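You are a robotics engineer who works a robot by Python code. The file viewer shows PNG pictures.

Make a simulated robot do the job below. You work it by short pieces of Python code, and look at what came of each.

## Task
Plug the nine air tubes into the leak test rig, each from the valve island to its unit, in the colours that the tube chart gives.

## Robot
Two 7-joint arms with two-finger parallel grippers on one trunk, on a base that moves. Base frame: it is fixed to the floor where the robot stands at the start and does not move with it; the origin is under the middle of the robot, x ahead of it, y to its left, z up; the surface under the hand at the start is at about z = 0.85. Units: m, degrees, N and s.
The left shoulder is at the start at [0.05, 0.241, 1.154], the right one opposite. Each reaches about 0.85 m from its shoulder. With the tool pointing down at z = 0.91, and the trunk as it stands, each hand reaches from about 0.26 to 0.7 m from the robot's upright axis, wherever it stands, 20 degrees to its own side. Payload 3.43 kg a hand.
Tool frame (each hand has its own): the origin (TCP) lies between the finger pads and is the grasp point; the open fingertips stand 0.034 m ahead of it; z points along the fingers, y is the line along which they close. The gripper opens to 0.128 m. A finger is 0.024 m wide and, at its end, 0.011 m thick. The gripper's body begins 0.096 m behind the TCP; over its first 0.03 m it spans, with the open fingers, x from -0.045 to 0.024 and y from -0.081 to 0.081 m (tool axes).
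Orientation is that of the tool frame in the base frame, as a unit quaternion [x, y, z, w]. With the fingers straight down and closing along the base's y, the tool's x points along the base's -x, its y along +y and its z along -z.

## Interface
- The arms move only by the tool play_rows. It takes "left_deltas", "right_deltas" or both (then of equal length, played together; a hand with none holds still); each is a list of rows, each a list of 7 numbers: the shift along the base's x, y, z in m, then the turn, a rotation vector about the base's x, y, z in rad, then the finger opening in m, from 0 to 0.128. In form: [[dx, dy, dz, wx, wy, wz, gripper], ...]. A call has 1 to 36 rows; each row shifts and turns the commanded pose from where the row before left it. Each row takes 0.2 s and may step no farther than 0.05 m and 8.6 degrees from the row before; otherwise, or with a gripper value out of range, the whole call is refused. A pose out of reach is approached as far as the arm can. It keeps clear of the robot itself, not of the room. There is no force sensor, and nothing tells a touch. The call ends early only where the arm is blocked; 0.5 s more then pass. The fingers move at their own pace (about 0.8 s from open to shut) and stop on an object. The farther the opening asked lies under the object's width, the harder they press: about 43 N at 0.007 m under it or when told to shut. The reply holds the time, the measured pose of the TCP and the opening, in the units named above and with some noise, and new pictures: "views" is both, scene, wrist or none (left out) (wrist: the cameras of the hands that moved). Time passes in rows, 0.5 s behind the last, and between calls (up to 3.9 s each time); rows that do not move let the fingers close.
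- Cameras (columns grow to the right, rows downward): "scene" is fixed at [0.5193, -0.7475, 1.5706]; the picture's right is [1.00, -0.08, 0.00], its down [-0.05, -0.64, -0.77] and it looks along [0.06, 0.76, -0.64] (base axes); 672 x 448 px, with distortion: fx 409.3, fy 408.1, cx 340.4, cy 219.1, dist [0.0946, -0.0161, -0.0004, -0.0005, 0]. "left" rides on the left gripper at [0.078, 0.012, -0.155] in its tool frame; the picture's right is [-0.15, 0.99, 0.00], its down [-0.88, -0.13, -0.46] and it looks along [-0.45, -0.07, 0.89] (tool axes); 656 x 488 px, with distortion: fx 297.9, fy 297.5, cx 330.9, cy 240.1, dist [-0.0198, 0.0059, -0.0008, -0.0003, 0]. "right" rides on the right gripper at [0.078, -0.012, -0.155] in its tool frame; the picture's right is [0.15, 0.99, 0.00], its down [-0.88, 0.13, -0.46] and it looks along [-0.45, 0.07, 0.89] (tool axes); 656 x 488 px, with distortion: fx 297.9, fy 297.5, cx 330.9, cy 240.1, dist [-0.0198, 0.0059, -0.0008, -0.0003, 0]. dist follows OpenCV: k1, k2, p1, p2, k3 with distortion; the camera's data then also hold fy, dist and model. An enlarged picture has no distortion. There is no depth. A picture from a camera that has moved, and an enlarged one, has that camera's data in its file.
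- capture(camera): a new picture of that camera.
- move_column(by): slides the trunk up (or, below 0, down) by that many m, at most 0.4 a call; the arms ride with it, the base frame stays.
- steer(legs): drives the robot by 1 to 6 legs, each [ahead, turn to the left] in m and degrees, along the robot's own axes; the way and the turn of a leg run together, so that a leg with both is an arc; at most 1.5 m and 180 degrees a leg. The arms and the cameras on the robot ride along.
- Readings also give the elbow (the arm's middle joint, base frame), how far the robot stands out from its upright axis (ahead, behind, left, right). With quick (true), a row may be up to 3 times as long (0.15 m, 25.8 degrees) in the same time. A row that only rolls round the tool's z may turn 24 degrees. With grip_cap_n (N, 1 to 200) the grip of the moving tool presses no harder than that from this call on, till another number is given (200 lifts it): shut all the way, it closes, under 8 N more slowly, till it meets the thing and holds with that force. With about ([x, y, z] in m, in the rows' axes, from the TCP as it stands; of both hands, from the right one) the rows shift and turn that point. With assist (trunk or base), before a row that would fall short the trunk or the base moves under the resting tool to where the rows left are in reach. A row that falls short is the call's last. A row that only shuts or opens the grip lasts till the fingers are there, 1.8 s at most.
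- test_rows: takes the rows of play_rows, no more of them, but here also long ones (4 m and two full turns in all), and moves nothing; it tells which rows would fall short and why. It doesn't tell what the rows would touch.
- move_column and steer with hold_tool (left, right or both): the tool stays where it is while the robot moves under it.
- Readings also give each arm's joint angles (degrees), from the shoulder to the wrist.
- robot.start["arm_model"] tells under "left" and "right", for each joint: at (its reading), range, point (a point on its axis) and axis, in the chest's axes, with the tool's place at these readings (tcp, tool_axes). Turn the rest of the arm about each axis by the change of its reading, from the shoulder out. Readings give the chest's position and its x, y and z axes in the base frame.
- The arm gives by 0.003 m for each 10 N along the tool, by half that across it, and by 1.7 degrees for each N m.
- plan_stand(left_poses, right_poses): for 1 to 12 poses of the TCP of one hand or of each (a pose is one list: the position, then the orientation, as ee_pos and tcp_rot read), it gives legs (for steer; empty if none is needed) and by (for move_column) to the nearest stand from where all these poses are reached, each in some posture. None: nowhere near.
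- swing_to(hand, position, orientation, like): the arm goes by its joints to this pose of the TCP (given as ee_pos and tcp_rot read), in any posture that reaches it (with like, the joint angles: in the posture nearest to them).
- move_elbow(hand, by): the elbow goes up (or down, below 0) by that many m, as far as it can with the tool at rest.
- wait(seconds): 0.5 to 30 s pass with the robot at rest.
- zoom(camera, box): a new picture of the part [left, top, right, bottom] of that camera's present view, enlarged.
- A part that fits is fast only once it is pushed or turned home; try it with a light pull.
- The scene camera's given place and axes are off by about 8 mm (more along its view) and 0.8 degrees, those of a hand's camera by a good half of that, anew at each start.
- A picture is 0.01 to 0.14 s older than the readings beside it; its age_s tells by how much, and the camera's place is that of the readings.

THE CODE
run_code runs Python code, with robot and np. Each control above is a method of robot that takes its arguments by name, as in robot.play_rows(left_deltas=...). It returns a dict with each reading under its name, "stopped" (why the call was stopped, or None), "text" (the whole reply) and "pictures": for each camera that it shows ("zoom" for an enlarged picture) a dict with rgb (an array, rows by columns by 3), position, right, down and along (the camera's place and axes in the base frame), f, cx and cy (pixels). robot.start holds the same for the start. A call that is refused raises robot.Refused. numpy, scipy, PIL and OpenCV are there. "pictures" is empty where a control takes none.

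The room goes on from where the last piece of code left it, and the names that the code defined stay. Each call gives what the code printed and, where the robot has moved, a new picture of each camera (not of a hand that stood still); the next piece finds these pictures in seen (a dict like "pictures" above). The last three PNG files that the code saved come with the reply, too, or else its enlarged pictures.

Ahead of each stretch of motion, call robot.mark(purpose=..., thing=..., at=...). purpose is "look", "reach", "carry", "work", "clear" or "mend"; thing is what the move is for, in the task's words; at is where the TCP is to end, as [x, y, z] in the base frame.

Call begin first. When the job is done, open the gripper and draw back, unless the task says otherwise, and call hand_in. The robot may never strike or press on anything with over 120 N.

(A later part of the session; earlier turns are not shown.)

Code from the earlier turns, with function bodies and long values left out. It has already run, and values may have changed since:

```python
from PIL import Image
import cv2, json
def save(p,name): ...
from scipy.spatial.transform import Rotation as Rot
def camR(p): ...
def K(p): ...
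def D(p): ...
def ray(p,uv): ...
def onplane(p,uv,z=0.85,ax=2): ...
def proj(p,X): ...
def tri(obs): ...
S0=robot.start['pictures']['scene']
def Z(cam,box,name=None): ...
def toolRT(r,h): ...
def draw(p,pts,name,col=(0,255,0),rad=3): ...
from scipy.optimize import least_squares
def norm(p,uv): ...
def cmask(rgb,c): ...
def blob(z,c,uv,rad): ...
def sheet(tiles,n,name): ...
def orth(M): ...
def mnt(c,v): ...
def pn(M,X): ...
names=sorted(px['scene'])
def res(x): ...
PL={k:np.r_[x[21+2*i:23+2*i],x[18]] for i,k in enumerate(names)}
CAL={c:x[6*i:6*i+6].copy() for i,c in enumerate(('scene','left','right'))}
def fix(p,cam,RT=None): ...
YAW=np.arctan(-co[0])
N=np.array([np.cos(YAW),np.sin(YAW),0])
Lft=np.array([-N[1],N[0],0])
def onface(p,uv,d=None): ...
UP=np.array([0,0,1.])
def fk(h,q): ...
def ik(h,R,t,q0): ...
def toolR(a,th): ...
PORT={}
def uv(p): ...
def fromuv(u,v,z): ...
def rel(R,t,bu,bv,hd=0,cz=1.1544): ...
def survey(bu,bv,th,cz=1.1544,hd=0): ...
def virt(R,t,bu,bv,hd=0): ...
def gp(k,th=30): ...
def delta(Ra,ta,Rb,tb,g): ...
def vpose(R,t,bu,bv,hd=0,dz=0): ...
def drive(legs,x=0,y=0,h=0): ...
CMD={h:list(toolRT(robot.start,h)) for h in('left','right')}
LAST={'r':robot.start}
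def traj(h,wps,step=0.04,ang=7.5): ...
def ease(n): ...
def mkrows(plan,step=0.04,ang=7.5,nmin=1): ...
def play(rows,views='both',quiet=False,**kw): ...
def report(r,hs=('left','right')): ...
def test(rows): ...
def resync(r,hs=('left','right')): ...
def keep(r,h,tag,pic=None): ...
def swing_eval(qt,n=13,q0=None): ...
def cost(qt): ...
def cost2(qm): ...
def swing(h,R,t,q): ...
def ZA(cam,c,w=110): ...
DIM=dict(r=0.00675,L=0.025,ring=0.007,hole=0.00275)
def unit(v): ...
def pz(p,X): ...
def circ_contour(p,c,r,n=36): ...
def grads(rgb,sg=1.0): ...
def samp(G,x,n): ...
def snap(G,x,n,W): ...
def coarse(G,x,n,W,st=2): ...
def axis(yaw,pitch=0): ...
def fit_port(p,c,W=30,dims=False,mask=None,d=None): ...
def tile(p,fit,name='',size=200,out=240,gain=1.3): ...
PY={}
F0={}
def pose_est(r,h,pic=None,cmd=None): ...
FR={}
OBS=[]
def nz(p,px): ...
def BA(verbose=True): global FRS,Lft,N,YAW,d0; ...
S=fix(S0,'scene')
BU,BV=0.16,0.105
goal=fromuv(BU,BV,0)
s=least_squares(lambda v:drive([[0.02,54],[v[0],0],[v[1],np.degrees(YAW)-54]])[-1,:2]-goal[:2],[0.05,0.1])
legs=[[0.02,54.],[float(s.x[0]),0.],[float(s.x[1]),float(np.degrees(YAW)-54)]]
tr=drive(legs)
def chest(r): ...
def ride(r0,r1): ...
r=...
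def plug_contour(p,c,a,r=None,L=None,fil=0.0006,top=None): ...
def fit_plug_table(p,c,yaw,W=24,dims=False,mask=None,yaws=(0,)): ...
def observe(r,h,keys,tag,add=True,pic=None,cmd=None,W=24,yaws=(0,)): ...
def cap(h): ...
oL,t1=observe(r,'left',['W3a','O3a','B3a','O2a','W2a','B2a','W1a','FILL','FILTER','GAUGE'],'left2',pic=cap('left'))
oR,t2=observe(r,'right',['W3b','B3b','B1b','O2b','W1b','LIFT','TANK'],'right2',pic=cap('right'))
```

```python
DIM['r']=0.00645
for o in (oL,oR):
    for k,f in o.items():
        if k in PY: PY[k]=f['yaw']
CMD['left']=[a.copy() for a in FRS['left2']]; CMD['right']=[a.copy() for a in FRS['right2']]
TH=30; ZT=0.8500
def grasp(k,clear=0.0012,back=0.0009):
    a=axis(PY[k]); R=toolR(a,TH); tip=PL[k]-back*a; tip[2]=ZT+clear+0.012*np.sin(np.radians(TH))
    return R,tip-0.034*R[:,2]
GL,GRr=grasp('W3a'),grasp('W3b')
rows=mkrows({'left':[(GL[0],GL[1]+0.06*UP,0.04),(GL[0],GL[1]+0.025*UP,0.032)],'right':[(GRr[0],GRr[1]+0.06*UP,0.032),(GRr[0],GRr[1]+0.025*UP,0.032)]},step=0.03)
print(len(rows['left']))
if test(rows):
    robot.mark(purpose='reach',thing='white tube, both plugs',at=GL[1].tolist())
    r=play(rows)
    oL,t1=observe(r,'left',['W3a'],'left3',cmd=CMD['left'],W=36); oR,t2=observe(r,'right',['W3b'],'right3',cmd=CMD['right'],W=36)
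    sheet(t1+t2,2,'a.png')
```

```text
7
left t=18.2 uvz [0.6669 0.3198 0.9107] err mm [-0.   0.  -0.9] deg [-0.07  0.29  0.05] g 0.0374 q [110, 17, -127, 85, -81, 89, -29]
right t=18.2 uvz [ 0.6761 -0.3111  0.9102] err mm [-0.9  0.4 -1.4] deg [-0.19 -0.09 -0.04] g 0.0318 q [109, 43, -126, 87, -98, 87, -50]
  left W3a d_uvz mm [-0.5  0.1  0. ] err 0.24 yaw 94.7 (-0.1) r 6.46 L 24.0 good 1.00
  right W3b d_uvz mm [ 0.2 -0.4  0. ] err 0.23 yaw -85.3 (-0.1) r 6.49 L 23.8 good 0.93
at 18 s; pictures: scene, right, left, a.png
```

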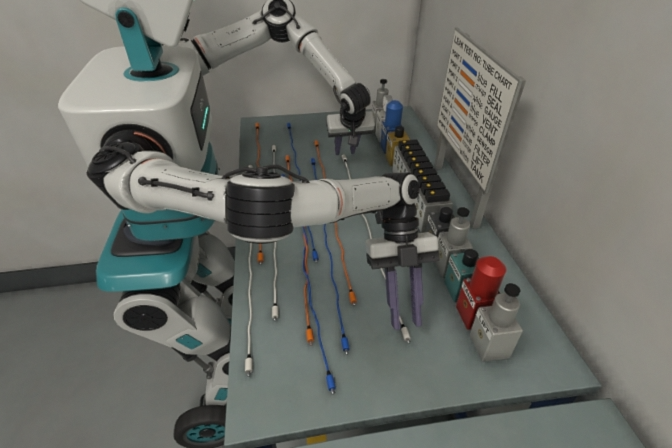

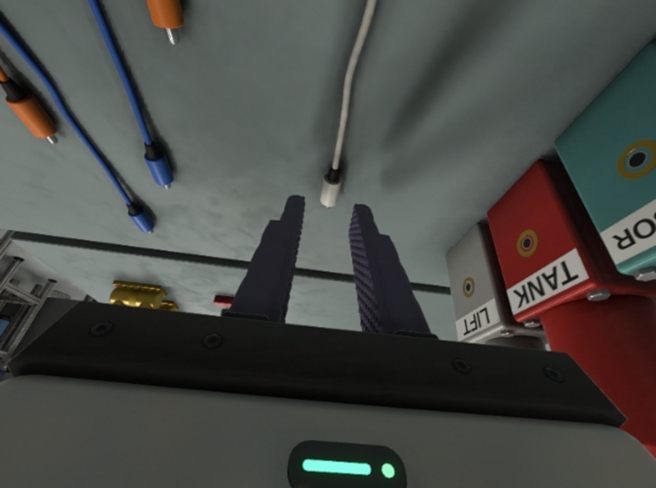

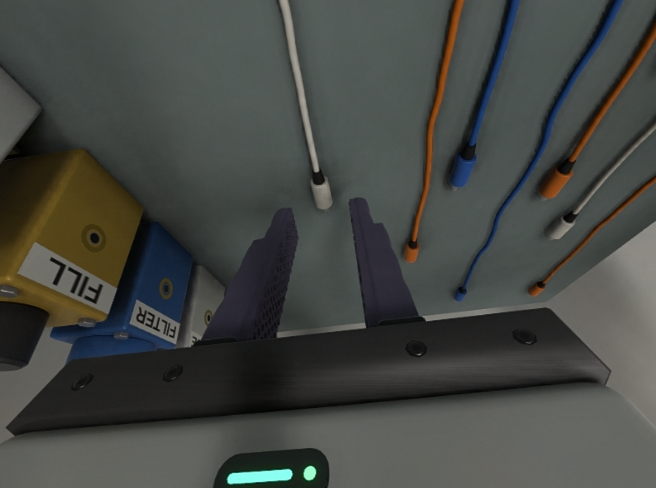

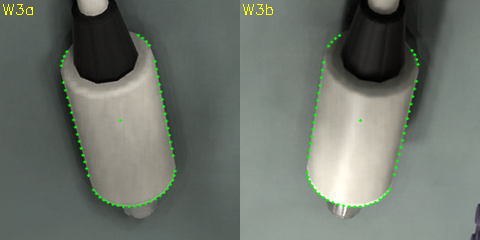

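```python
_,t1=observe(r,'left',['FILL','FILTER'],'left3',cmd=CMD['left']); _,t2=observe(r,'right',['SENSOR','TANK','LIFT','B3b','B1b'],'right3',cmd=CMD['right'])
BA()
for h in CMD: print(h,'fit-cmd',uv(FRS[h+'3'][1]-CMD[h][1])*1000)
def nudge(h,RT,k=0.5):
    R,t=CMD[h]; CMD[h]=[Rot.from_rotvec(k*Rot.from_matrix(RT[0]@R.T).as_rotvec()).as_matrix()@R,t+k*(RT[1]-t)]
for h in CMD: nudge(h,FRS[h+'3'],0.7)
GL,GRr=grasp('W3a'),grasp('W3b')
rows=mkrows({'left':[(GL[0],GL[1],0.026)],'right':[(GRr[0],GRr[1],0.026)]},step=0.012)
for h in rows: rows[h]+=[[0,0,0,0,0,0,0.026],[0,0,0,0,0,0,0.0]]
robot.mark(purpose='reach',thing='white tube, both plugs',at=GL[1].tolist())
r=play(rows)
HZ={}
for h in CMD:
    RT=pose_est(r,h,cmd=CMD[h]); P=fix(r['pictures'][h],h,RT); HZ[h]=ZA(h,proj(P,PL['W3'+'ab'[h=='right']]))
Image.fromarray(np.hstack([HZ[h]['rgb'] for h in HZ])).save('a.png')
z=ZA('scene',proj(fix(S0,'scene'),PL['W3b']),112); save(z,'b.png')
```

```text
left FILL d_uvz mm [ 0.   0.6 -0.5] err 0.48 
  left FILTER d_uvz mm [ 0.   0.8 -0.5] err 0.3 
  right SENSOR d_uvz mm [ 0.  -0.4  0.1] err 0.26 
  right TANK d_uvz mm [ 0.  -0.2 -0. ] err 0.24 
  right LIFT d_uvz mm [ 0.   0.1 -0.1] err 0.47 
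  right B3b d_uvz mm [ 0.5 -0.3  0. ] err 0.3 yaw -87.3 (0.3) r 6.41 L 23.9 good 0.91
  right B1b d_uvz mm [ 0.6 -0.2  0. ] err 0.27 yaw -82.2 (0.4) r 6.41 L 23.6 good 0.93
scene [ 0.52 -0.54 -0.14] [ 2.3  2.5 -5.5] +- [0.05 0.06 0.06] [1.1 0.9 1.3]
left [-0.    0.27 -0.04] [0.5 6.1 0.3] +- [0.08 0.09 0.06] [0.3 0.4 0.4]
right [ 0.05 -0.51 -0.04] [-0.4  0.9  0.2] +- [0.09 0.09 0.06] [0.4 0.4 0.4]
zplug 0.8564 d 0.8025 yaw 3.952 zport 0.8979 sd [0.0005 0.0005 0.0009 0.0005] pad [ 0.0012 -0.0003]
rms 0.17 bad []
frames {'left2': ([-0.02, 0.01, -0.04], [-0.2, -0.1, -0.4]), 'right2': ([0.03, 0.0, 0.02], [-0.2, 0.0, 0.1]), 'left3': ([0.0, -0.01, -0.01], [0.3, -0.1, 0.1]), 'right3': ([-0.02, -0.0, -0.01], [-0.2, 0.3, 0.1])}
left fit-cmd [ 0.3594 -0.0531 -0.219 ]
right fit-cmd [-0.4598  0.2523 -0.1884]
left t=20.1 uvz [0.6668 0.3201 0.8866] err mm [-0.   0.5 -0. ] deg [-0.13 -0.15  0.11] g 0.0109 q [108, 17, -128, 85, -83, 87, -27]
right t=20.1 uvz [ 0.6759 -0.3104  0.8872] err mm [-1.1  1.4  0.6] deg [-0.1  -0.02 -0.15] g 0.0111 q [106, 42, -126, 86, -100, 85, -49]
at 20 s; pictures: scene, right, left, a.png, b.png
```

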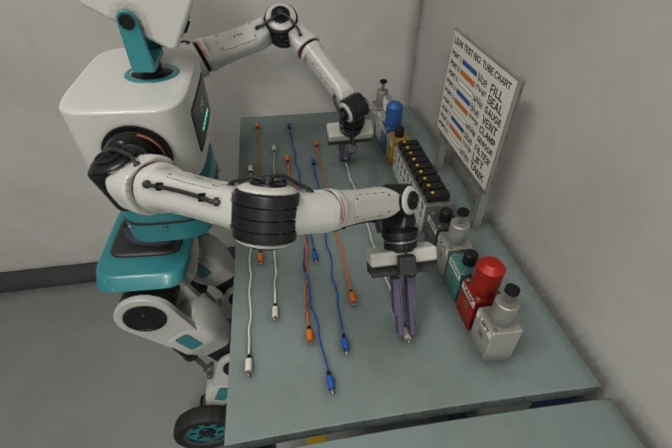

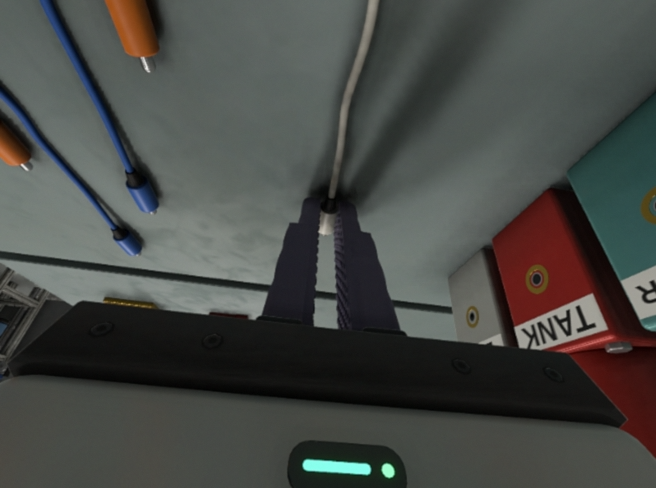

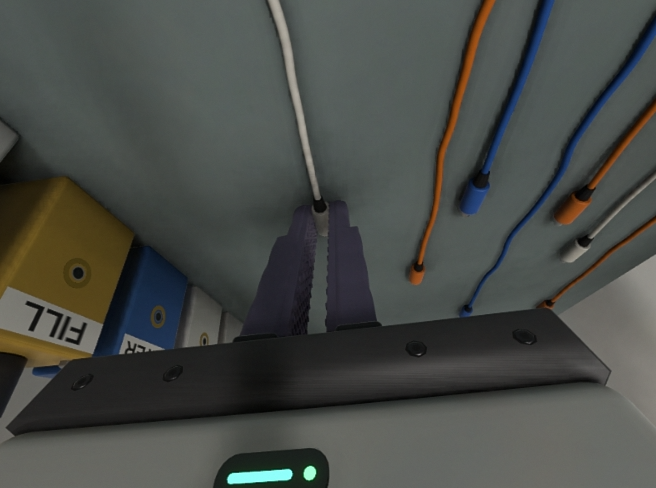

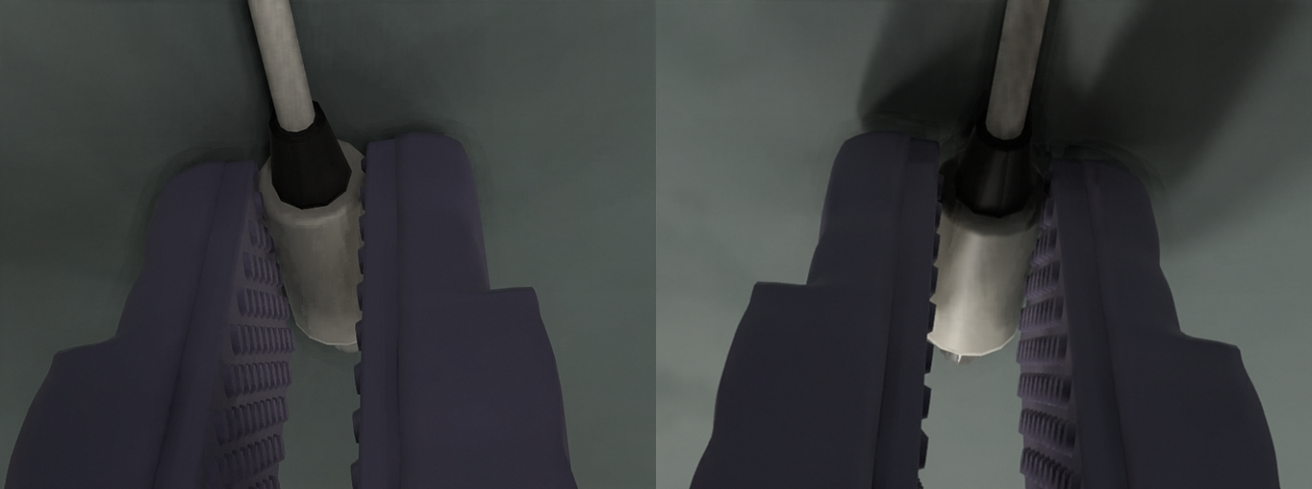

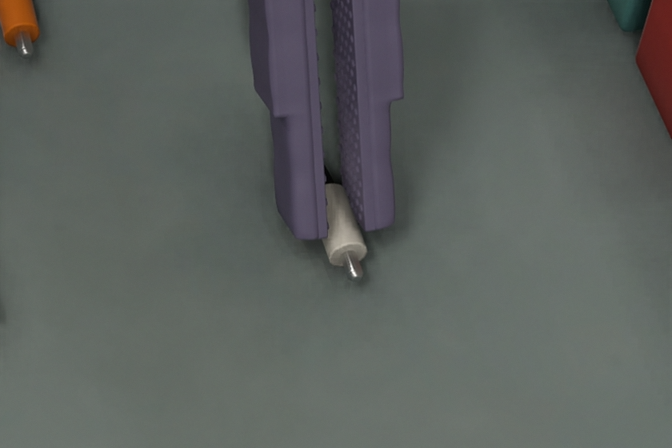

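```python
HOLD={}
def set_hold(r,h,k):
    RT=pose_est(r,h,cmd=CMD[h]); nudge(h,RT,0.6); R,t=CMD[h]
    c=R.T@(PL[k]-t); c[1]=0; a=R.T@axis(PY[k]); a[1]=0
    HOLD[h]=dict(k=k,c=c,a=unit(a),c0=c.copy(),a0=unit(a)); print(h,'plug in tool',c*1000,'tilt',np.degrees(np.arcsin(unit(a)[2])).round(2))
set_hold(r,'left','W3a'); set_hold(r,'right','W3b'); HZ0={h:HZ[h] for h in HZ}
def plugpose(h,c,yaw=None):
    H=HOLD[h]; R=toolR(axis(YAW if yaw is None else yaw),np.degrees(np.arcsin(H['a'][2]))); return R,c-R@H['c']
PIN=0.010
def at_port(h,k,gap,dz=0,dv=0):
    """tool pose with the plug body's front face `gap` before the port's face"""
    return plugpose(h,PORT[k]-(0.012+gap)*N+dz*UP+dv*Lft)
def carry_wps(h,k,gap=0.025,zhi=0.93):
    H=HOLD[h]; c0=CMD[h][1]+CMD[h][0]@H['c']; y0=PY[H['k']]; c1=PORT[k]-(0.012+gap)*N; out=[]
    for s,sy,z,du in((0.06,0.08,0.885,0),(0.45,0.6,zhi,-0.02),(0.9,0.97,0.915,-0.02)):
        c=c0+(c1-c0)*s+du*N; c[2]=z; out.append((*plugpose(h,c,y0+(YAW-y0)*sy),0.0))
    out.append((*at_port(h,k,gap),0.0)); return out
TG={'left':'P6','right':'SENSOR'}
rows=mkrows({h:carry_wps(h,k) for h,k in TG.items()},step=0.025,ang=6); print(len(rows['left']))
if test(rows):
    robot.mark(purpose='carry',thing='white tube to port 6 and SENSOR',at=at_port('left','P6',0.025)[1].tolist())
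    r=play(rows)
    for h in CMD:
        RT=pose_est(r,h,cmd=CMD[h]); P=fix(r['pictures'][h],h,RT); HZ[h]=ZA(h,proj(P,RT[1]+RT[0]@HOLD[h]['c']+0.008*N))
    Image.fromarray(np.hstack([draw(fix(HZ[h],h,pose_est(r,h,cmd=CMD[h])),PORT[TG[h]],None) for h in HZ])).save('a.png')
    S=fix(S0,'scene'); Image.fromarray(np.hstack([ZA('scene',proj(S,PORT[TG[h]]-0.03*N),112)['rgb'] for h in TG])).save('b.png')
```

```text
left plug in tool [-0.1803  0.     35.1101] tilt 29.96
right plug in tool [-0.5992  0.     35.5328] tilt 30.04
18
left t=24.2 uvz [0.7474 0.0729 0.9272] err mm [-0.4 -0.6 -1. ] deg [-0.1   0.16 -0.06] g 0.011 q [106, 2, -116, 79, -100, 62, -96]
right t=24.2 uvz [ 0.7457 -0.235   0.9275] err mm [-1.5  0.7 -0.8] deg [-0.03  0.35  0.08] g 0.0112 q [111, 56, -123, 98, -102, 51, -134]
at 24 s; pictures: scene, right, left, a.png, b.png
```

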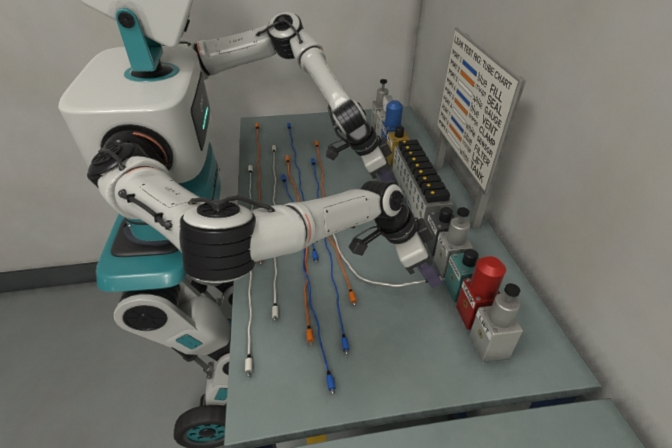

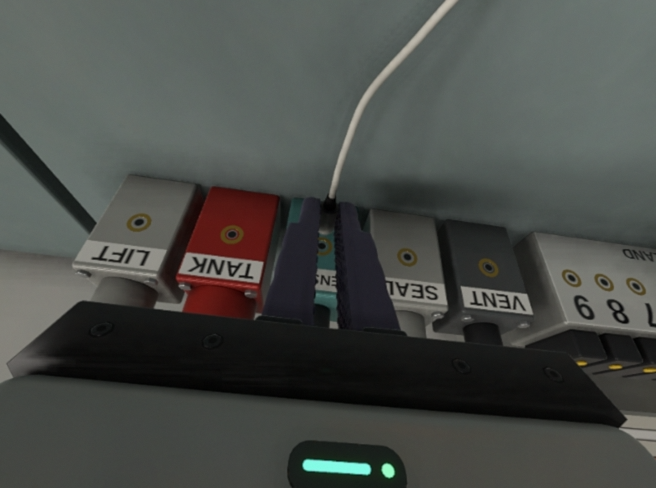

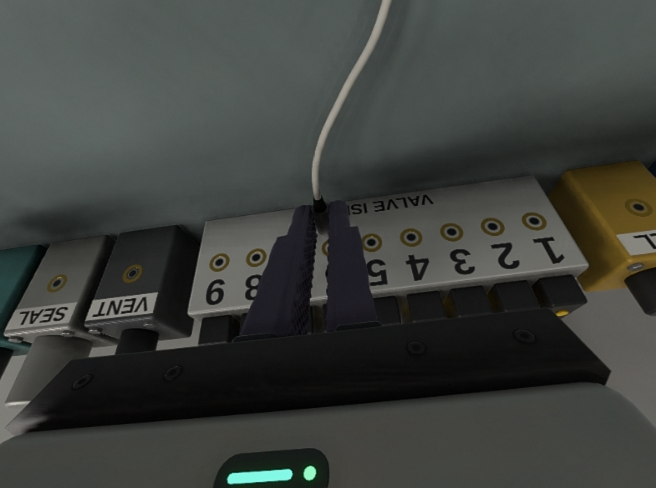

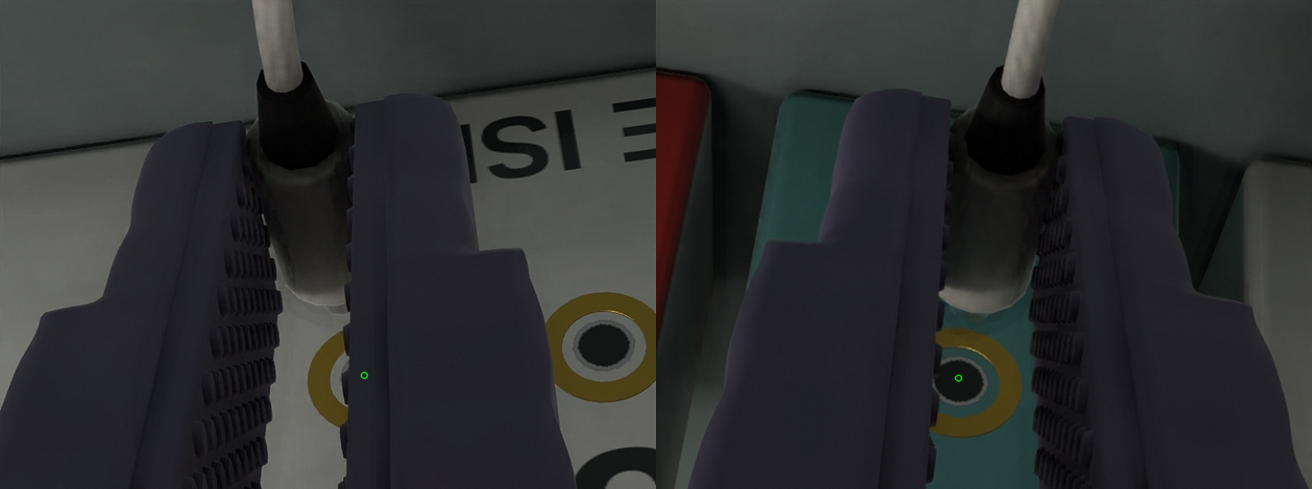

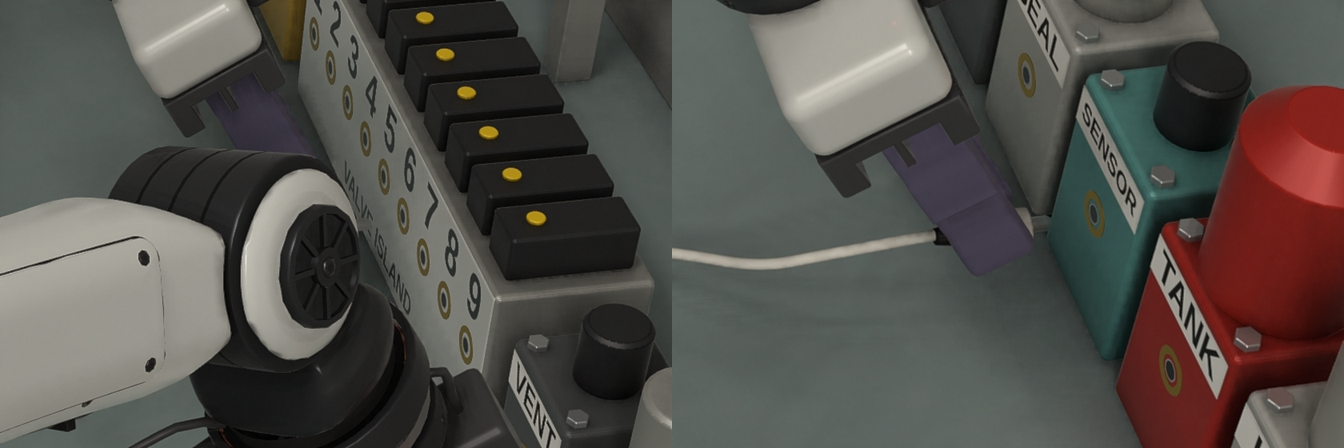

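```python
_,t1=observe(r,'left',['P1','P2','P3','P4','P9','VENT','SEAL','FILL'],'left4',cmd=CMD['left'],W=20)
_,t2=observe(r,'right',['LIFT','TANK','SEAL','VENT','P9','P8'],'right4',cmd=CMD['right'],W=20)
BA()
for h in CMD: print(h,'fit-cmd',uv(FRS[h+'4'][1]-CMD[h][1])*1000,np.degrees(Rot.from_matrix(FRS[h+'4'][0]@CMD[h][0].T).as_rotvec()))
COL=dict(rc=0.0046,re=0.003,Lc=0.010,rt=0.00225)
def hand_contour(p,c,a,C=None):
    C=C or COL; v=unit(c-p['position']); w=unit(np.cross(a,v)); up=-np.cross(w,a); segs=[]
    def arc(s,r,lim,n,fil=0.0):
        ph=np.radians(np.linspace(-lim,lim,n)); rad=np.cos(ph)[:,None]*up+np.sin(ph)[:,None]*w; tan=-np.sin(ph)[:,None]*up+np.cos(ph)[:,None]*w
        nn=np.cross(tan,v); nn/=np.linalg.norm(nn,axis=1)[:,None]; nn*=np.sign(np.sum(nn*rad,1))[:,None]
        segs.append((c+(s-fil)*a+(r-fil)*rad+fil*nn,tan))
    arc(0.012,DIM['r'],48,15,0.0006); arc(-0.012,C['rc'],70,15); arc(-0.012-C['Lc'],C['rt'],65,9)
    for sg in(1,-1):
        A=c-0.012*a+sg*C['rc']*w; B=c-(0.012+C['Lc'])*a+sg*C['re']*w; s=np.linspace(0.1,0.9,8)[:,None]
        segs.append((A+(B-A)*s,np.tile(unit(B-A),(8,1))))
    X=np.vstack([s[0] for s in segs]); T=np.vstack([s[1] for s in segs])
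    x=pz(p,X); tt=pz(p,X+1e-4*T)-x; n=np.c_[tt[:,1],-tt[:,0]]; n/=np.linalg.norm(n,axis=1)[:,None]
    return x,n
def fit_hand(z,h,c,a,dims=False,W=(9,6,4,3),sig=(0.001,0.0003,0.0006,4,1.5)):
    """in the tool frame; unknowns: shift along the axis, across (up), sideways, pitch, yaw"""
    p=fix(z,h); G=grads(z['rgb'],1.2); ey=np.array([0,1.,0]); up=np.cross(a,ey); up*=-np.sign(up[2]); keys=list(COL); sg=np.r_[sig[:3],np.radians(sig[3:])]
    def pose(d):
        d=d[:5]*sg; aa=unit(a+np.tan(d[3])*up+np.tan(d[4])*ey); return c-0.007*a+d[0]*a+d[1]*up+d[2]*ey+0.007*aa,aa
    def cont(d): return hand_contour(p,*pose(d),{k:COL[k]+d[5+i]*(0.001 if dims else 0.00003) for i,k in enumerate(keys)})
    d=np.zeros(9)
    for Wd in W:
        x,n=cont(d); e,w=snap(G,x,n,Wd); w=np.minimum(1,w*2)
        s=least_squares(lambda d:np.r_[np.sum((cont(d)[0]-e)*n,1)*w/1.5,d],d,loss='soft_l1',f_scale=1.0); d=s.x
    cc,aa=pose(d)
    return dict(c=cc,a=aa,d=np.r_[d[:3]*sg[:3]*1000,np.degrees(d[3:5]*sg[3:])],dims={k:COL[k]+d[5+i]*0.001 for i,k in enumerate(keys)},x=cont(d)[0],px=pz(p,cc-0.004*aa),err=np.median(np.abs(s.fun[:-9]))*1.5,p=p)
tiles=[];dd=[]
for h in HZ0:
    f=fit_hand(HZ0[h],h,HOLD[h]['c'],HOLD[h]['a'],True,sig=(0.0005,0.0003,0.0005,0.2,1.0)); print(h,f['d'],f['dims'],f['err']); tiles.append(tile(f['p'],f,h,340,400,1.8)); dd.append(f['dims'])
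COL={k:np.mean([d[k] for d in dd]) for k in COL}
for ZZ in(HZ0,HZ):
  for h in HZ:
    f=fit_hand(ZZ[h],h,HOLD[h]['c'],HOLD[h]['a']); print(h,f['d'].round(2),round(f['err'],2))
    if ZZ is HZ: tiles.append(tile(f['p'],f,h,340,400,2.5))
sheet(tiles,4,'a.png')
```

```text
left P1 d_uvz mm [-0.   0.6  0.4] err 0.31 
  left P2 d_uvz mm [0.  0.8 0.3] err 0.28 
  left P3 d_uvz mm [-0.   0.7  0.3] err 0.28 
  left P4 d_uvz mm [-0.   0.7  0.3] err 0.29 
  left P9 d_uvz mm [-0.   0.8  0.3] err 0.27 
  left VENT d_uvz mm [0.  0.5 0.3] err 0.36 
  left SEAL d_uvz mm [-0.   0.6  0.3] err 0.55 
  left FILL d_uvz mm [0.  0.7 0.3] err 0.69 
  right LIFT d_uvz mm [-0.  -0.5  0.7] err 0.42 
  right TANK d_uvz mm [ 0.  -0.2  0.6] err 0.22 
  right SEAL d_uvz mm [-0.   0.3  0.6] err 0.32 
  right VENT d_uvz mm [0.  0.3 0.5] err 0.29 
  right P9 d_uvz mm [-0.   0.7  0.5] err 0.47 
  right P8 d_uvz mm [0.  0.6 0.5] err 0.47 
scene [ 0.51 -0.55 -0.13] [ 1.9  2.6 -5.7] +- [0.04 0.06 0.05] [1.1 0.8 1.1]
left [ 0.    0.27 -0.03] [0.5 6.1 0.4] +- [0.08 0.08 0.06] [0.3 0.3 0.4]
right [ 0.04 -0.53 -0.05] [-0.5  0.9  0.3] +- [0.09 0.08 0.06] [0.4 0.3 0.4]
zplug 0.8565 d 0.8024 yaw 3.946 zport 0.8981 sd [0.0005 0.0004 0.0008 0.0004] pad [ 0.0011 -0.0003]
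rms 0.18 bad []
frames {'left3': ([0.0, -0.02, -0.0], [0.3, -0.1, 0.2]), 'right3': ([-0.03, -0.0, -0.02], [-0.3, 0.4, 0.3]), 'left4': ([-0.01, 0.01, -0.02], [0.0, -0.5, -0.2]), 'right4': ([0.03, 0.02, 0.02], [0.3, 0.1, -0.7])}
left fit-cmd [-0.0372 -1.0646 -0.9255] [-0.0502  0.0952 -0.0689]
right fit-cmd [-0.6301 -0.0604 -0.9332] [0.0162 0.1909 0.0652]
left [-0.3711  0.0552 -0.0739  0.3116 -0.5429] {'rc': np.float64(0.004354287048645047), 're': np.float64(0.002895662210665999), 'Lc': np.float64(0.010034942551146309), 'rt': np.float64(0.001981269083392699)} 0.40186487700616025
right [ 0.1703  0.9268 -0.1919  0.6161  0.2289] {'rc': np.float64(0.004200505897709921), 're': np.float64(0.002767979781321774), 'Lc': np.float64(0.01024375874254891), 'rt': np.float64(0.0019929897980372575)} 0.40963232961534585
left [-0.31  0.06 -0.05  0.4  -0.49] 0.51
right [ 1.25  0.07 -0.1   1.35  0.27] 0.48
left [-0.41  0.1  -0.02  0.28 -0.19] 0.54
right [ 0.71  0.39 -0.15  1.1  -0.39] 0.52
at 24 s; pictures: a.png
```

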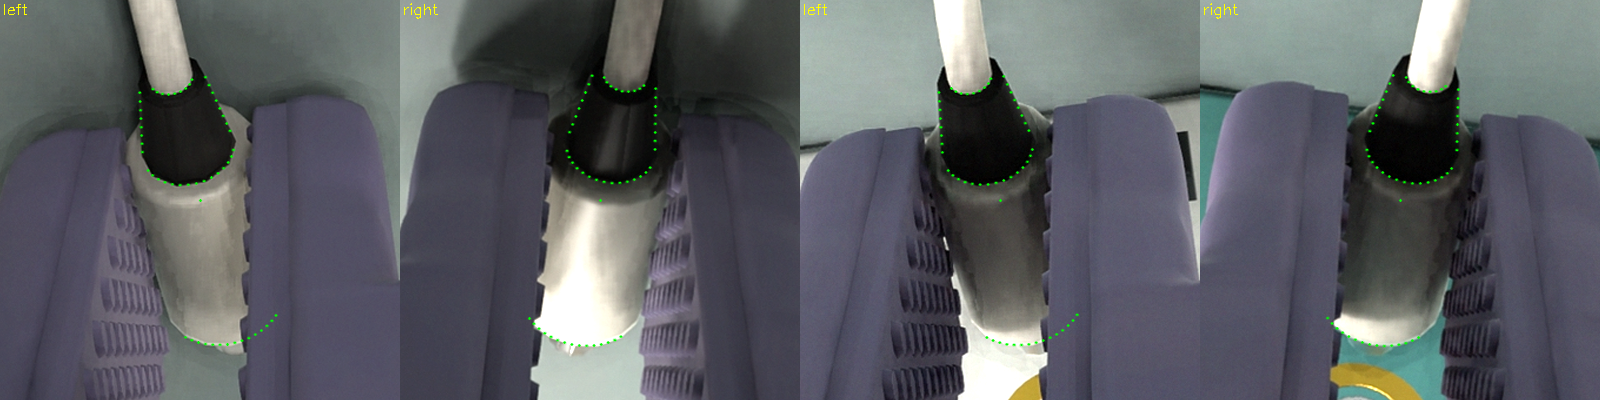

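```python
SIG=(0.0007,0.0006,0.0005,0.7,0.6)
for h in CMD:
    nudge(h,FRS[h+'4'],1.0)
    f=fit_hand(HZ[h],h,HOLD[h]['c0'],HOLD[h]['a0'],sig=SIG); print(h,f['d'].round(2)); HOLD[h]['c']=f['c']; a=f['a'].copy(); a[1]=0; HOLD[h]['a']=unit(a)
def line_rows(h,poses,g):
    R,t=CMD[h]; rr=[]
    for R2,t2 in poses: rr.append([float(a) for a in delta(R,t,R2,t2,g)]); R,t=R2,t2
    return rr
rows={h:line_rows(h,[at_port(h,k,g) for g in(0.020,0.015,0.012,0.010,0.008,0.006)],0.0) for h,k in TG.items()}
def look(r,hs,name='a.png',scene=True):
    ims=[]
    for h in hs:
        RT=pose_est(r,h,cmd=CMD[h]); P=fix(r['pictures'][h],h,RT); HZ[h]=ZA(h,proj(P,RT[1]+RT[0]@HOLD[h]['c']+0.004*N)); ims.append(np.clip(HZ[h]['rgb']*1.8,0,255).astype(np.uint8))
        f=fit_hand(HZ[h],h,HOLD[h]['c'],HOLD[h]['a'],sig=(0.002,0.0003,0.0005,4,1.5)); print(' ',h,'slip (axial, up, side mm; pitch, yaw deg)',f['d'].round(2),round(f['err'],2))
    Image.fromarray(np.hstack(ims)).save(name)
    if scene: Image.fromarray(np.hstack([ZA('scene',proj(fix(S0,'scene'),PORT[TG[h]]-0.03*N),112)['rgb'] for h in hs])).save('b.png')
robot.mark(purpose='work',thing='white tube plugs into port 6 and SENSOR',at=at_port('left','P6',0)[1].tolist())
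r=play(rows); look(r,TG)
```

```text
left [-0.54  0.2  -0.01  0.2  -0.17]
right [-0.23  1.11 -0.22  0.7  -0.36]
left t=25.7 uvz [0.766  0.0731 0.9292] err mm [-1.3 -0.6  1. ] deg [ 0.06 -0.04 -0.14] g 0.0109 q [105, 1, -116, 74, -98, 62, -101]
right t=25.7 uvz [ 0.7638 -0.2353  0.9283] err mm [-2.9  0.   0.7] deg [0.11 0.38 0.11] g 0.0111 q [110, 53, -122, 92, -98, 51, -138]
  left slip (axial, up, side mm; pitch, yaw deg) [ 0.02  0.14  0.1  -1.29  0.16] 0.52
  right slip (axial, up, side mm; pitch, yaw deg) [-0.2   0.15  0.06  0.22 -0.02] 0.49
at 26 s; pictures: scene, right, left, a.png, b.png
```

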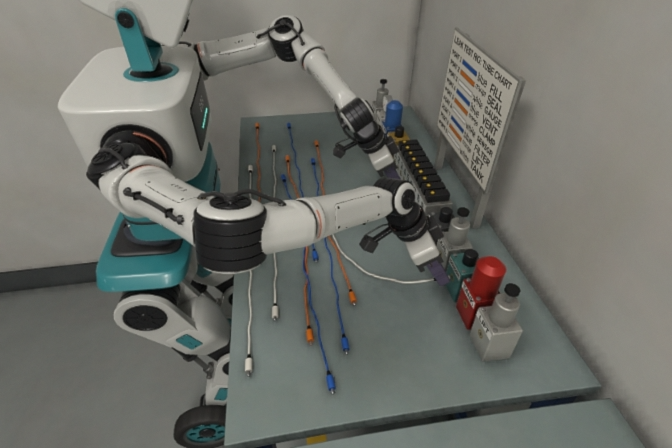

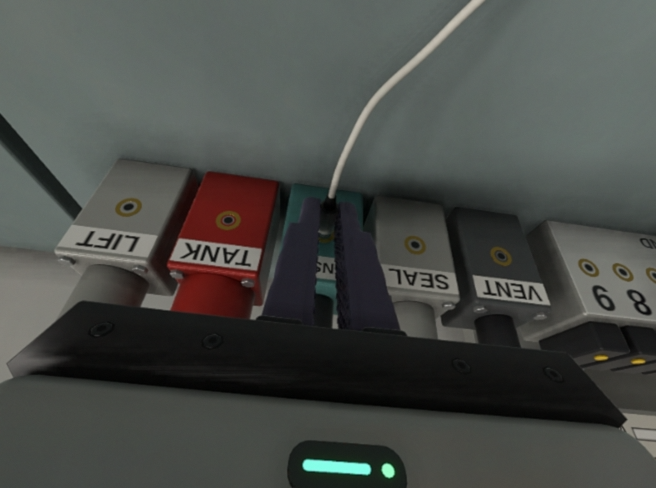

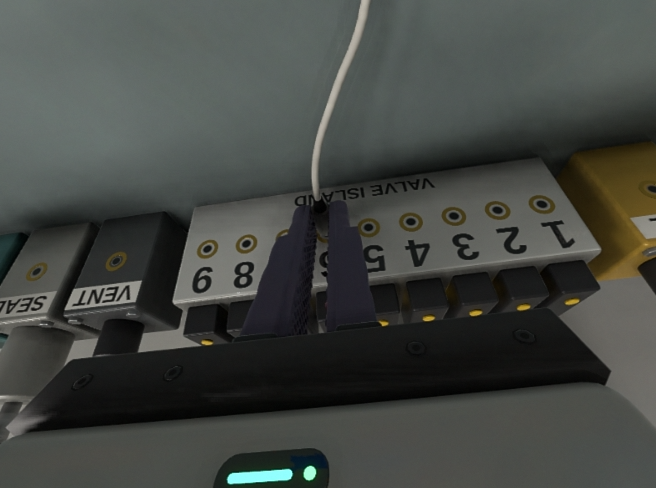

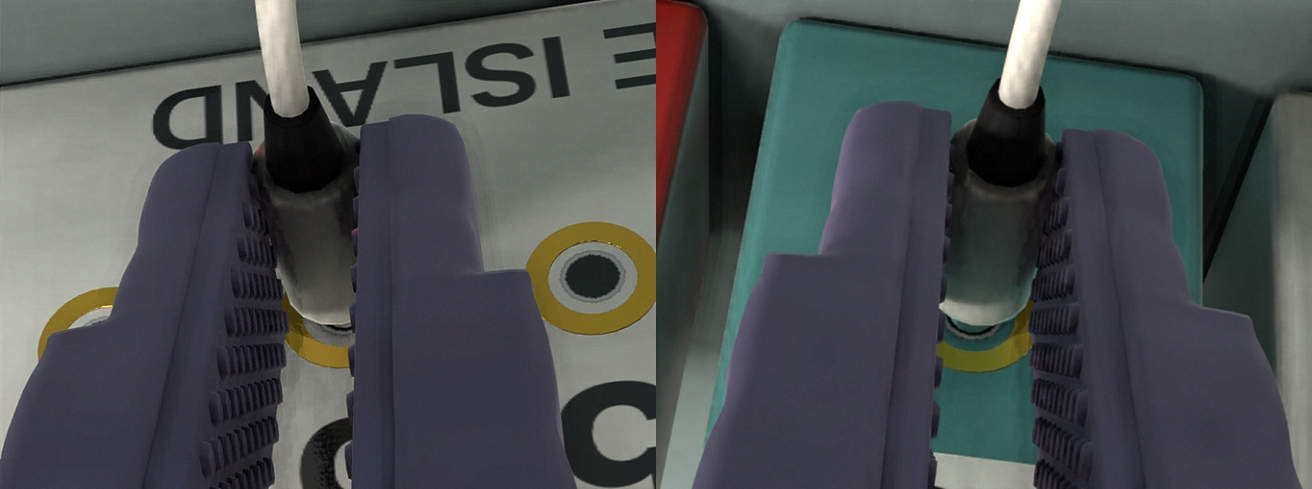

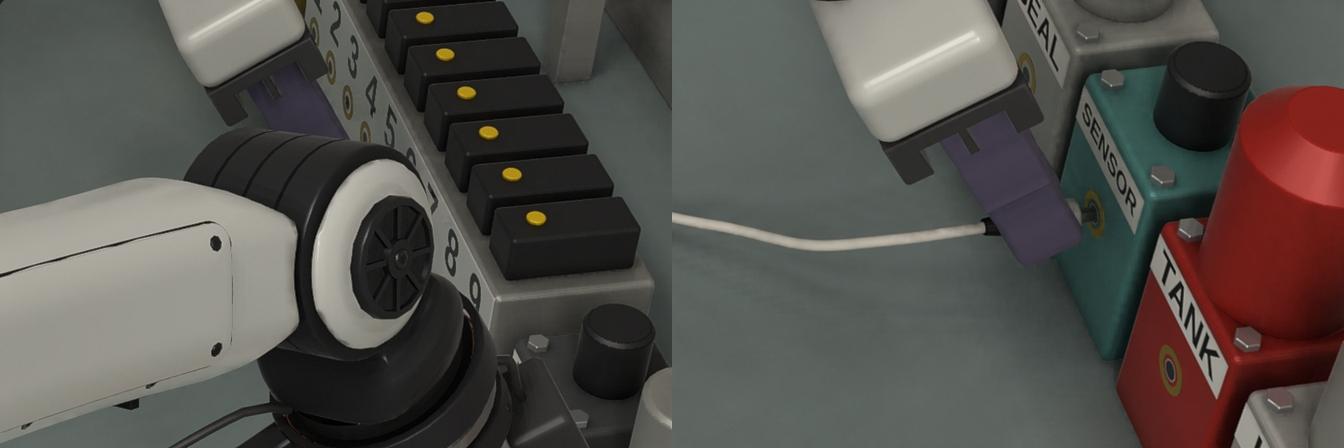

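```python
USED=set()
def visible_ports(P,RT,g):
    out=[]
    for k in PORT:
        if k in USED: continue
        c=(PORT[k]-P['position'])@camR(P).T
        if c[2]<0.05 or abs(c[0]/c[2])>1.02: continue
        u=proj(P,PORT[k])
        if not(20<u[0]<636 and 20<u[1]<292): continue
        d=RT[0].T@(PORT[k]-P['position']); o=RT[0].T@(P['position']-RT[1]); ok=True
        for x in(0.012,0,-0.012):
            if abs(d[0])<1e-6: continue
            s=(x-o[0])/d[0]; q=o+s*d
            if 0<s<1 and q[2]<0.042 and abs(q[1])<g/2+0.027: ok=False
        if ok: out.append(k)
    return out
def locate(r,h,pic=None,nmax=6,show=None,verbose=False):
    pic=pic if pic is not None else r['pictures'][h]; RT=pose_est(r,h,pic); P=fix(pic,h,RT); ks=visible_ports(P,RT,r[h+'_gripper_width'])
    ks.sort(key=lambda k:PORT[k]@Lft)
    if len(ks)>nmax: ks=[ks[i] for i in np.round(np.linspace(0,len(ks)-1,nmax)).astype(int)]
    ob=[];tl=[]
    for k in ks:
        z=ZA(h,proj(P,PORT[k])); p=fix(z,h,RT); f=fit_port(p,PORT[k],24); tl.append(tile(p,f,k,220,160))
        if f['err']<0.9: ob.append((k,nz(z,f['px'])))
    if show: sheet(tl,6,show)
    M=mnt(h,CAL[h])
    def pose(d): return Rot.from_rotvec(d[:3]*np.radians(0.15)).as_matrix()@RT[0],RT[1]+d[3:]*0.0008
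    def rs(d):
        R,t=pose(d); return np.concatenate([(pn(M,R.T@(PORT[k]-t))-n)/0.0005 for k,n in ob]+[d])
    s=least_squares(rs,np.zeros(6),loss='soft_l1',f_scale=1.5); R,t=pose(s.x)
    print(' ',h,'located by',len(ob),'ports, max res %.1f'%(np.abs(s.fun[:-6]).max() if ob else 0),'true-cmd mm',(uv(t-CMD[h][1])*1000).round(1),'deg',np.degrees(Rot.from_matrix(R@CMD[h][0].T).as_rotvec()).round(2))
    return R,t
def plug_state(r,h,k,RT=None,sig=(0.002,0.0003,0.0005,4,1.5),pic=None):
    pic=pic if pic is not None else r['pictures'][h]
    RT=RT or locate(r,h,pic); P=fix(pic,h,RT); HZ[h]=ZA(h,proj(P,RT[1]+RT[0]@(HOLD[h]['c']+0.004*HOLD[h]['a'])))
    f=fit_hand(HZ[h],h,HOLD[h]['c'],HOLD[h]['a'],sig=sig); c=RT[1]+RT[0]@f['c']; a=RT[0]@f['a']
    fr=uv(c+0.012*a-PORT[k])*1000; tip=uv(c+0.022*a-PORT[k])*1000
    print(' ',h,k,'front-port',fr.round(1),'tip',tip.round(1),'slip',f['d'].round(1),'err %.2f'%f['err']); f['RT']=RT; f['front']=fr; return f
for h,k in TG.items(): plug_state(r,h,k)
z=ZA('scene',proj(fix(S0,'scene'),PORT['SENSOR']-0.01*N),112); p=fix(z,'scene'); c=pz(p,PORT['SENSOR']-0.005*N)
Image.fromarray(cv2.resize(cv2.getRectSubPix(np.clip(z['rgb']*1.6,0,255).astype(np.uint8),(140,100),(float(c[0]),float(c[1]))),None,fx=5,fy=5,interpolation=cv2.INTER_CUBIC)).save('a.png')
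```

```text
left located by 6 ports, max res 0.3 true-cmd mm [-1.5  0.2  1.2] deg [-0.07 -0.01 -0.05]
  left P6 front-port [-7.5  0.2  0.9] tip [2.5 0.1 0.6] slip [-0.   0.1  0.  -1.4 -0.2] err 0.59
  right located by 6 ports, max res 0.4 true-cmd mm [-1.5 -0.2  0.9] deg [0.11 0.37 0.13]
  right SENSOR front-port [-7.9 -0.   0.9] tip [2.1 0.  0.9] slip [-0.2  0.1  0.1  0.2 -0. ] err 0.47
at 26 s; pictures: a.png
```

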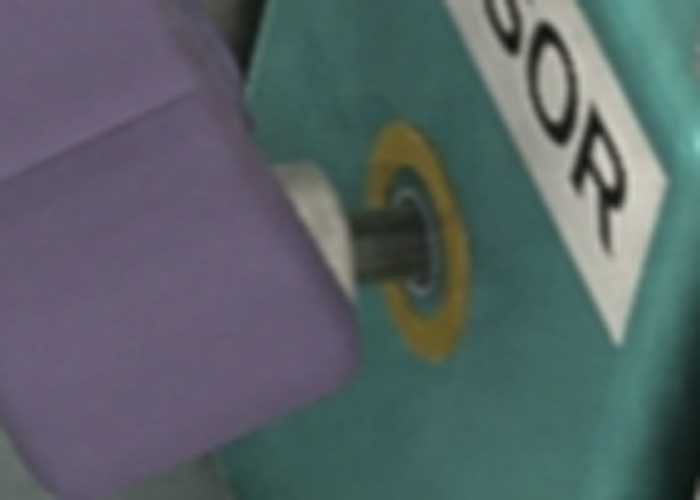

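```python
rows={h:line_rows(h,[at_port(h,k,g,dz=-0.0003) for g in(0.004,0.002,0.0,-0.0015,-0.003)],0.0) for h,k in TG.items()}
robot.mark(purpose='work',thing='white tube plugs into port 6 and SENSOR',at=at_port('left','P6',0)[1].tolist())
r=play(rows)
def sideview(k):
    z=ZA('scene',proj(fix(S0,'scene'),PORT[k]-0.01*N),112); p=fix(z,'scene'); c=pz(p,PORT[k]-0.012*N)
    return cv2.resize(cv2.getRectSubPix(np.clip(z['rgb']*1.5,0,255).astype(np.uint8),(200,150),(float(c[0]),float(c[1]))),(656,489),interpolation=cv2.INTER_CUBIC)
def check(r,hs=None,side=True):
    out={}
    for h in hs or TG: out[h]=plug_state(r,h,TG[h])
    ims=[np.clip(HZ[h]['rgb']*1.8,0,255).astype(np.uint8) for h in out]
    if side and 'right' in out: ims.append(sideview(TG['right']))
    Image.fromarray(np.hstack([cv2.resize(i,(492,367),interpolation=cv2.INTER_AREA) for i in ims])).save('a.png'); return out
st=check(r)
```

```text
left t=27.1 uvz [0.7715 0.0735 0.9299] err mm [-4.9 -0.2  2. ] deg [-0.1   0.43 -0.06] g 0.0109 q [104, 1, -115, 72, -98, 62, -103]
right t=27.1 uvz [ 0.7707 -0.2352  0.9291] err mm [-4.9  0.2  1.8] deg [-0.09  0.59 -0.05] g 0.0111 q [109, 52, -121, 90, -97, 51, -139]
  left located by 6 ports, max res 0.3 true-cmd mm [-4.7  0.1  1.7] deg [-0.01  0.46 -0.02]
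  left P6 front-port [-2.   0.2  0.8] tip [8.  0.2 0.5] slip [-0.   0.1  0.1 -1.4 -0.1] err 0.49
  right located by 5 ports, max res 0.4 true-cmd mm [-4.   0.   1.2] deg [-0.11  0.61 -0.02]
  right SENSOR front-port [-1.6  0.1  0.8] tip [8.4 0.1 0.8] slip [-0.2  0.1  0.1  0.2 -0. ] err 0.32
at 27 s; pictures: scene, right, left, a.png
```

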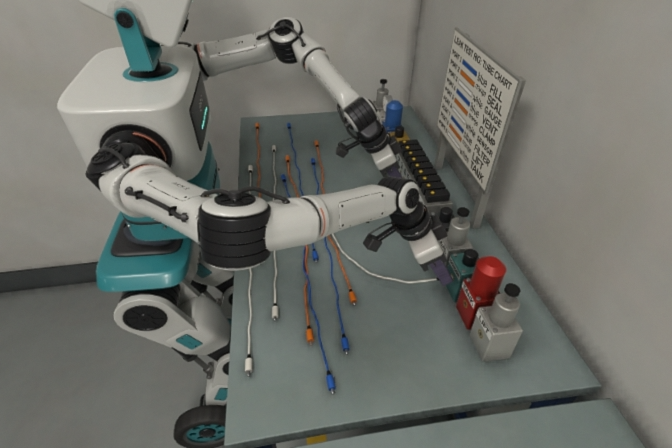

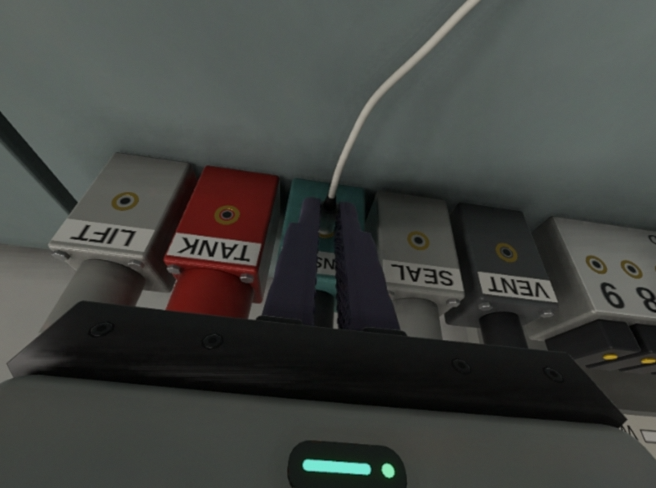

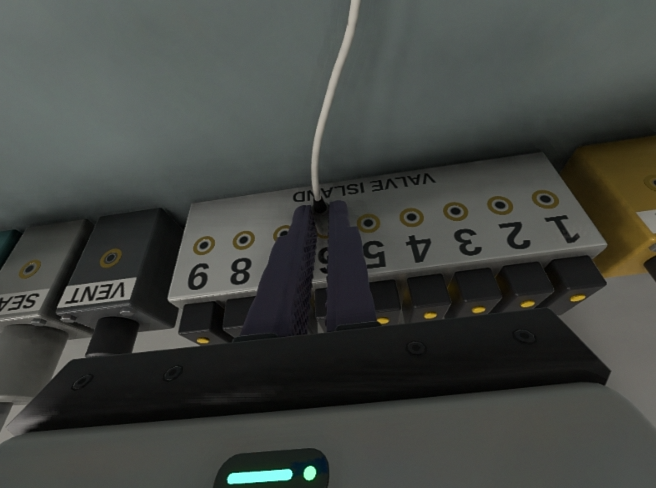

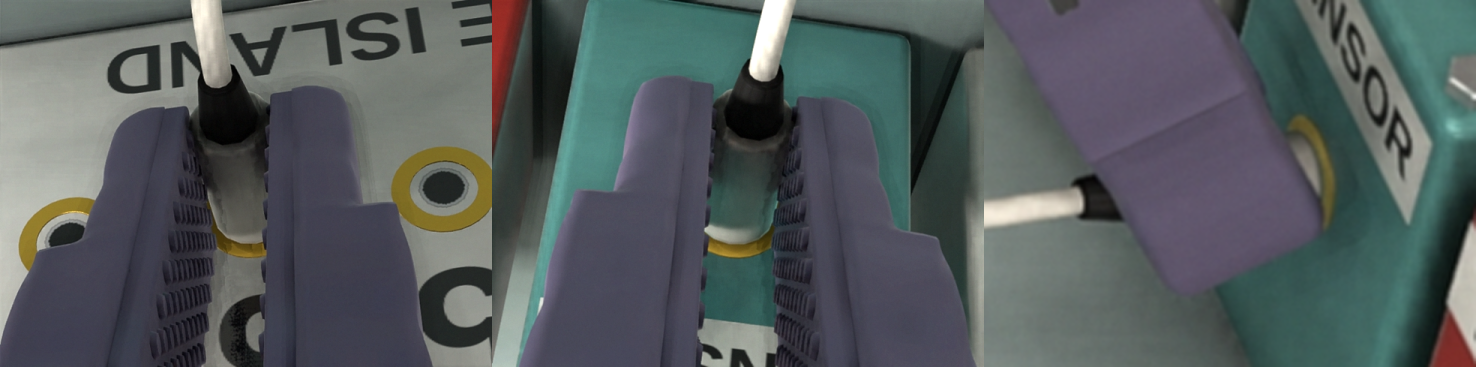

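```python
rows={h:line_rows(h,[at_port(h,k,g,dz=-0.0008) for g in(-0.0045,-0.006)],0.0) for h,k in TG.items()}
robot.mark(purpose='work',thing='white tube plugs into port 6 and SENSOR',at=at_port('left','P6',0)[1].tolist())
r=play(rows); st=check(r)
```

```text
left t=27.7 uvz [0.7725 0.0736 0.9282] err mm [-6.9 -0.1  0.8] deg [-0.1   0.54 -0.05] g 0.0109 q [104, 0, -115, 71, -97, 62, -104]
right t=27.7 uvz [ 0.7721 -0.235   0.9269] err mm [-6.6  0.4  0.1] deg [-0.09  0.59 -0.05] g 0.0111 q [109, 51, -121, 89, -97, 51, -139]
  left located by 6 ports, max res 0.3 true-cmd mm [-6.2  0.2  2.2] deg [-0.07  0.52 -0.04]
  left P6 front-port [-0.7  0.   0.6] tip [ 9.3 -0.1  0.2] slip [-0.2  0.1  0.  -1.9 -0.4] err 0.50
  right located by 5 ports, max res 0.5 true-cmd mm [-5.9  0.   1.7] deg [-0.12  0.57  0.  ]
  right SENSOR front-port [-0.6  0.1  0.6] tip [9.4 0.1 0.5] slip [-0.4  0.2  0.1 -0.3  0.2] err 0.45
at 28 s; pictures: scene, a.png
```

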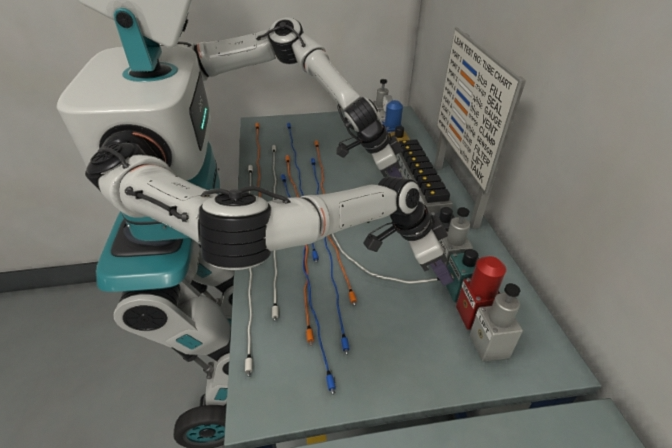

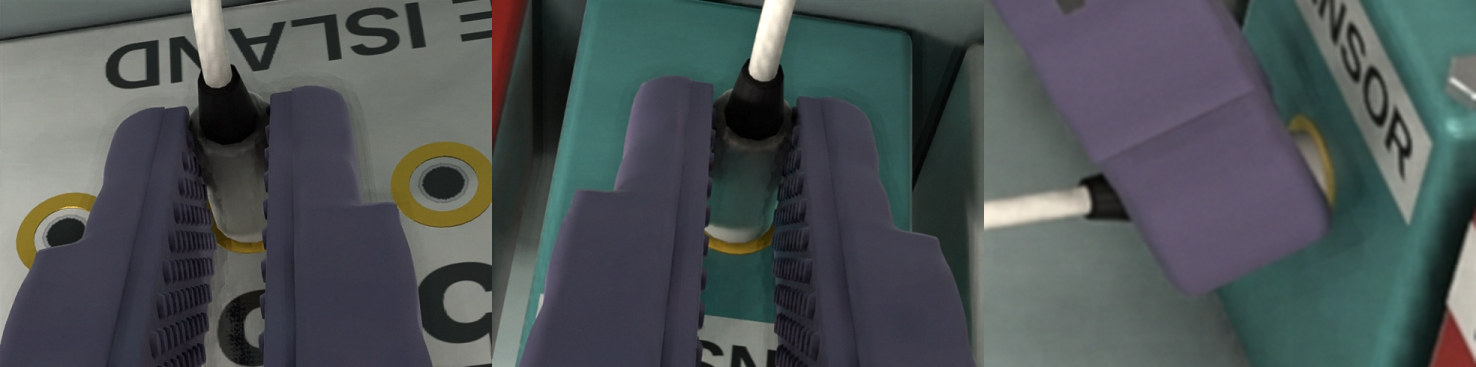

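```python
rows={h:line_rows(h,[at_port(h,k,g,dz=-0.0012) for g in(-0.0075,)],0.0) for h,k in TG.items()}
robot.mark(purpose='work',thing='white tube plugs into port 6 and SENSOR',at=at_port('left','P6',0)[1].tolist())
r=play(rows); st=check(r)
```

```text
left t=28.1 uvz [0.7726 0.0735 0.9281] err mm [-8.3 -0.2  1.1] deg [ 0.    0.65 -0.02] g 0.0109 q [104, 0, -115, 70, -97, 62, -104]
right t=28.1 uvz [ 0.7722 -0.2349  0.927 ] err mm [-8.   0.5  0.6] deg [-0.13  0.84  0.05] g 0.0111 q [109, 51, -121, 88, -96, 51, -140]
  left located by 6 ports, max res 0.5 true-cmd mm [-7.6  0.1  2.6] deg [-0.04  0.59  0.03]
  left P6 front-port [-0.7 -0.1  0.5] tip [ 9.3 -0.2  0.1] slip [-0.2  0.1  0.  -2.  -0.6] err 0.60
  right located by 5 ports, max res 0.5 true-cmd mm [-7.3  0.   2.1] deg [-0.1   0.82 -0.04]
  right SENSOR front-port [-0.6  0.1  0.6] tip [9.4 0.1 0.5] slip [-0.4  0.2  0.1 -0.1  0.2] err 0.49
at 28 s; pictures: scene, a.png
```

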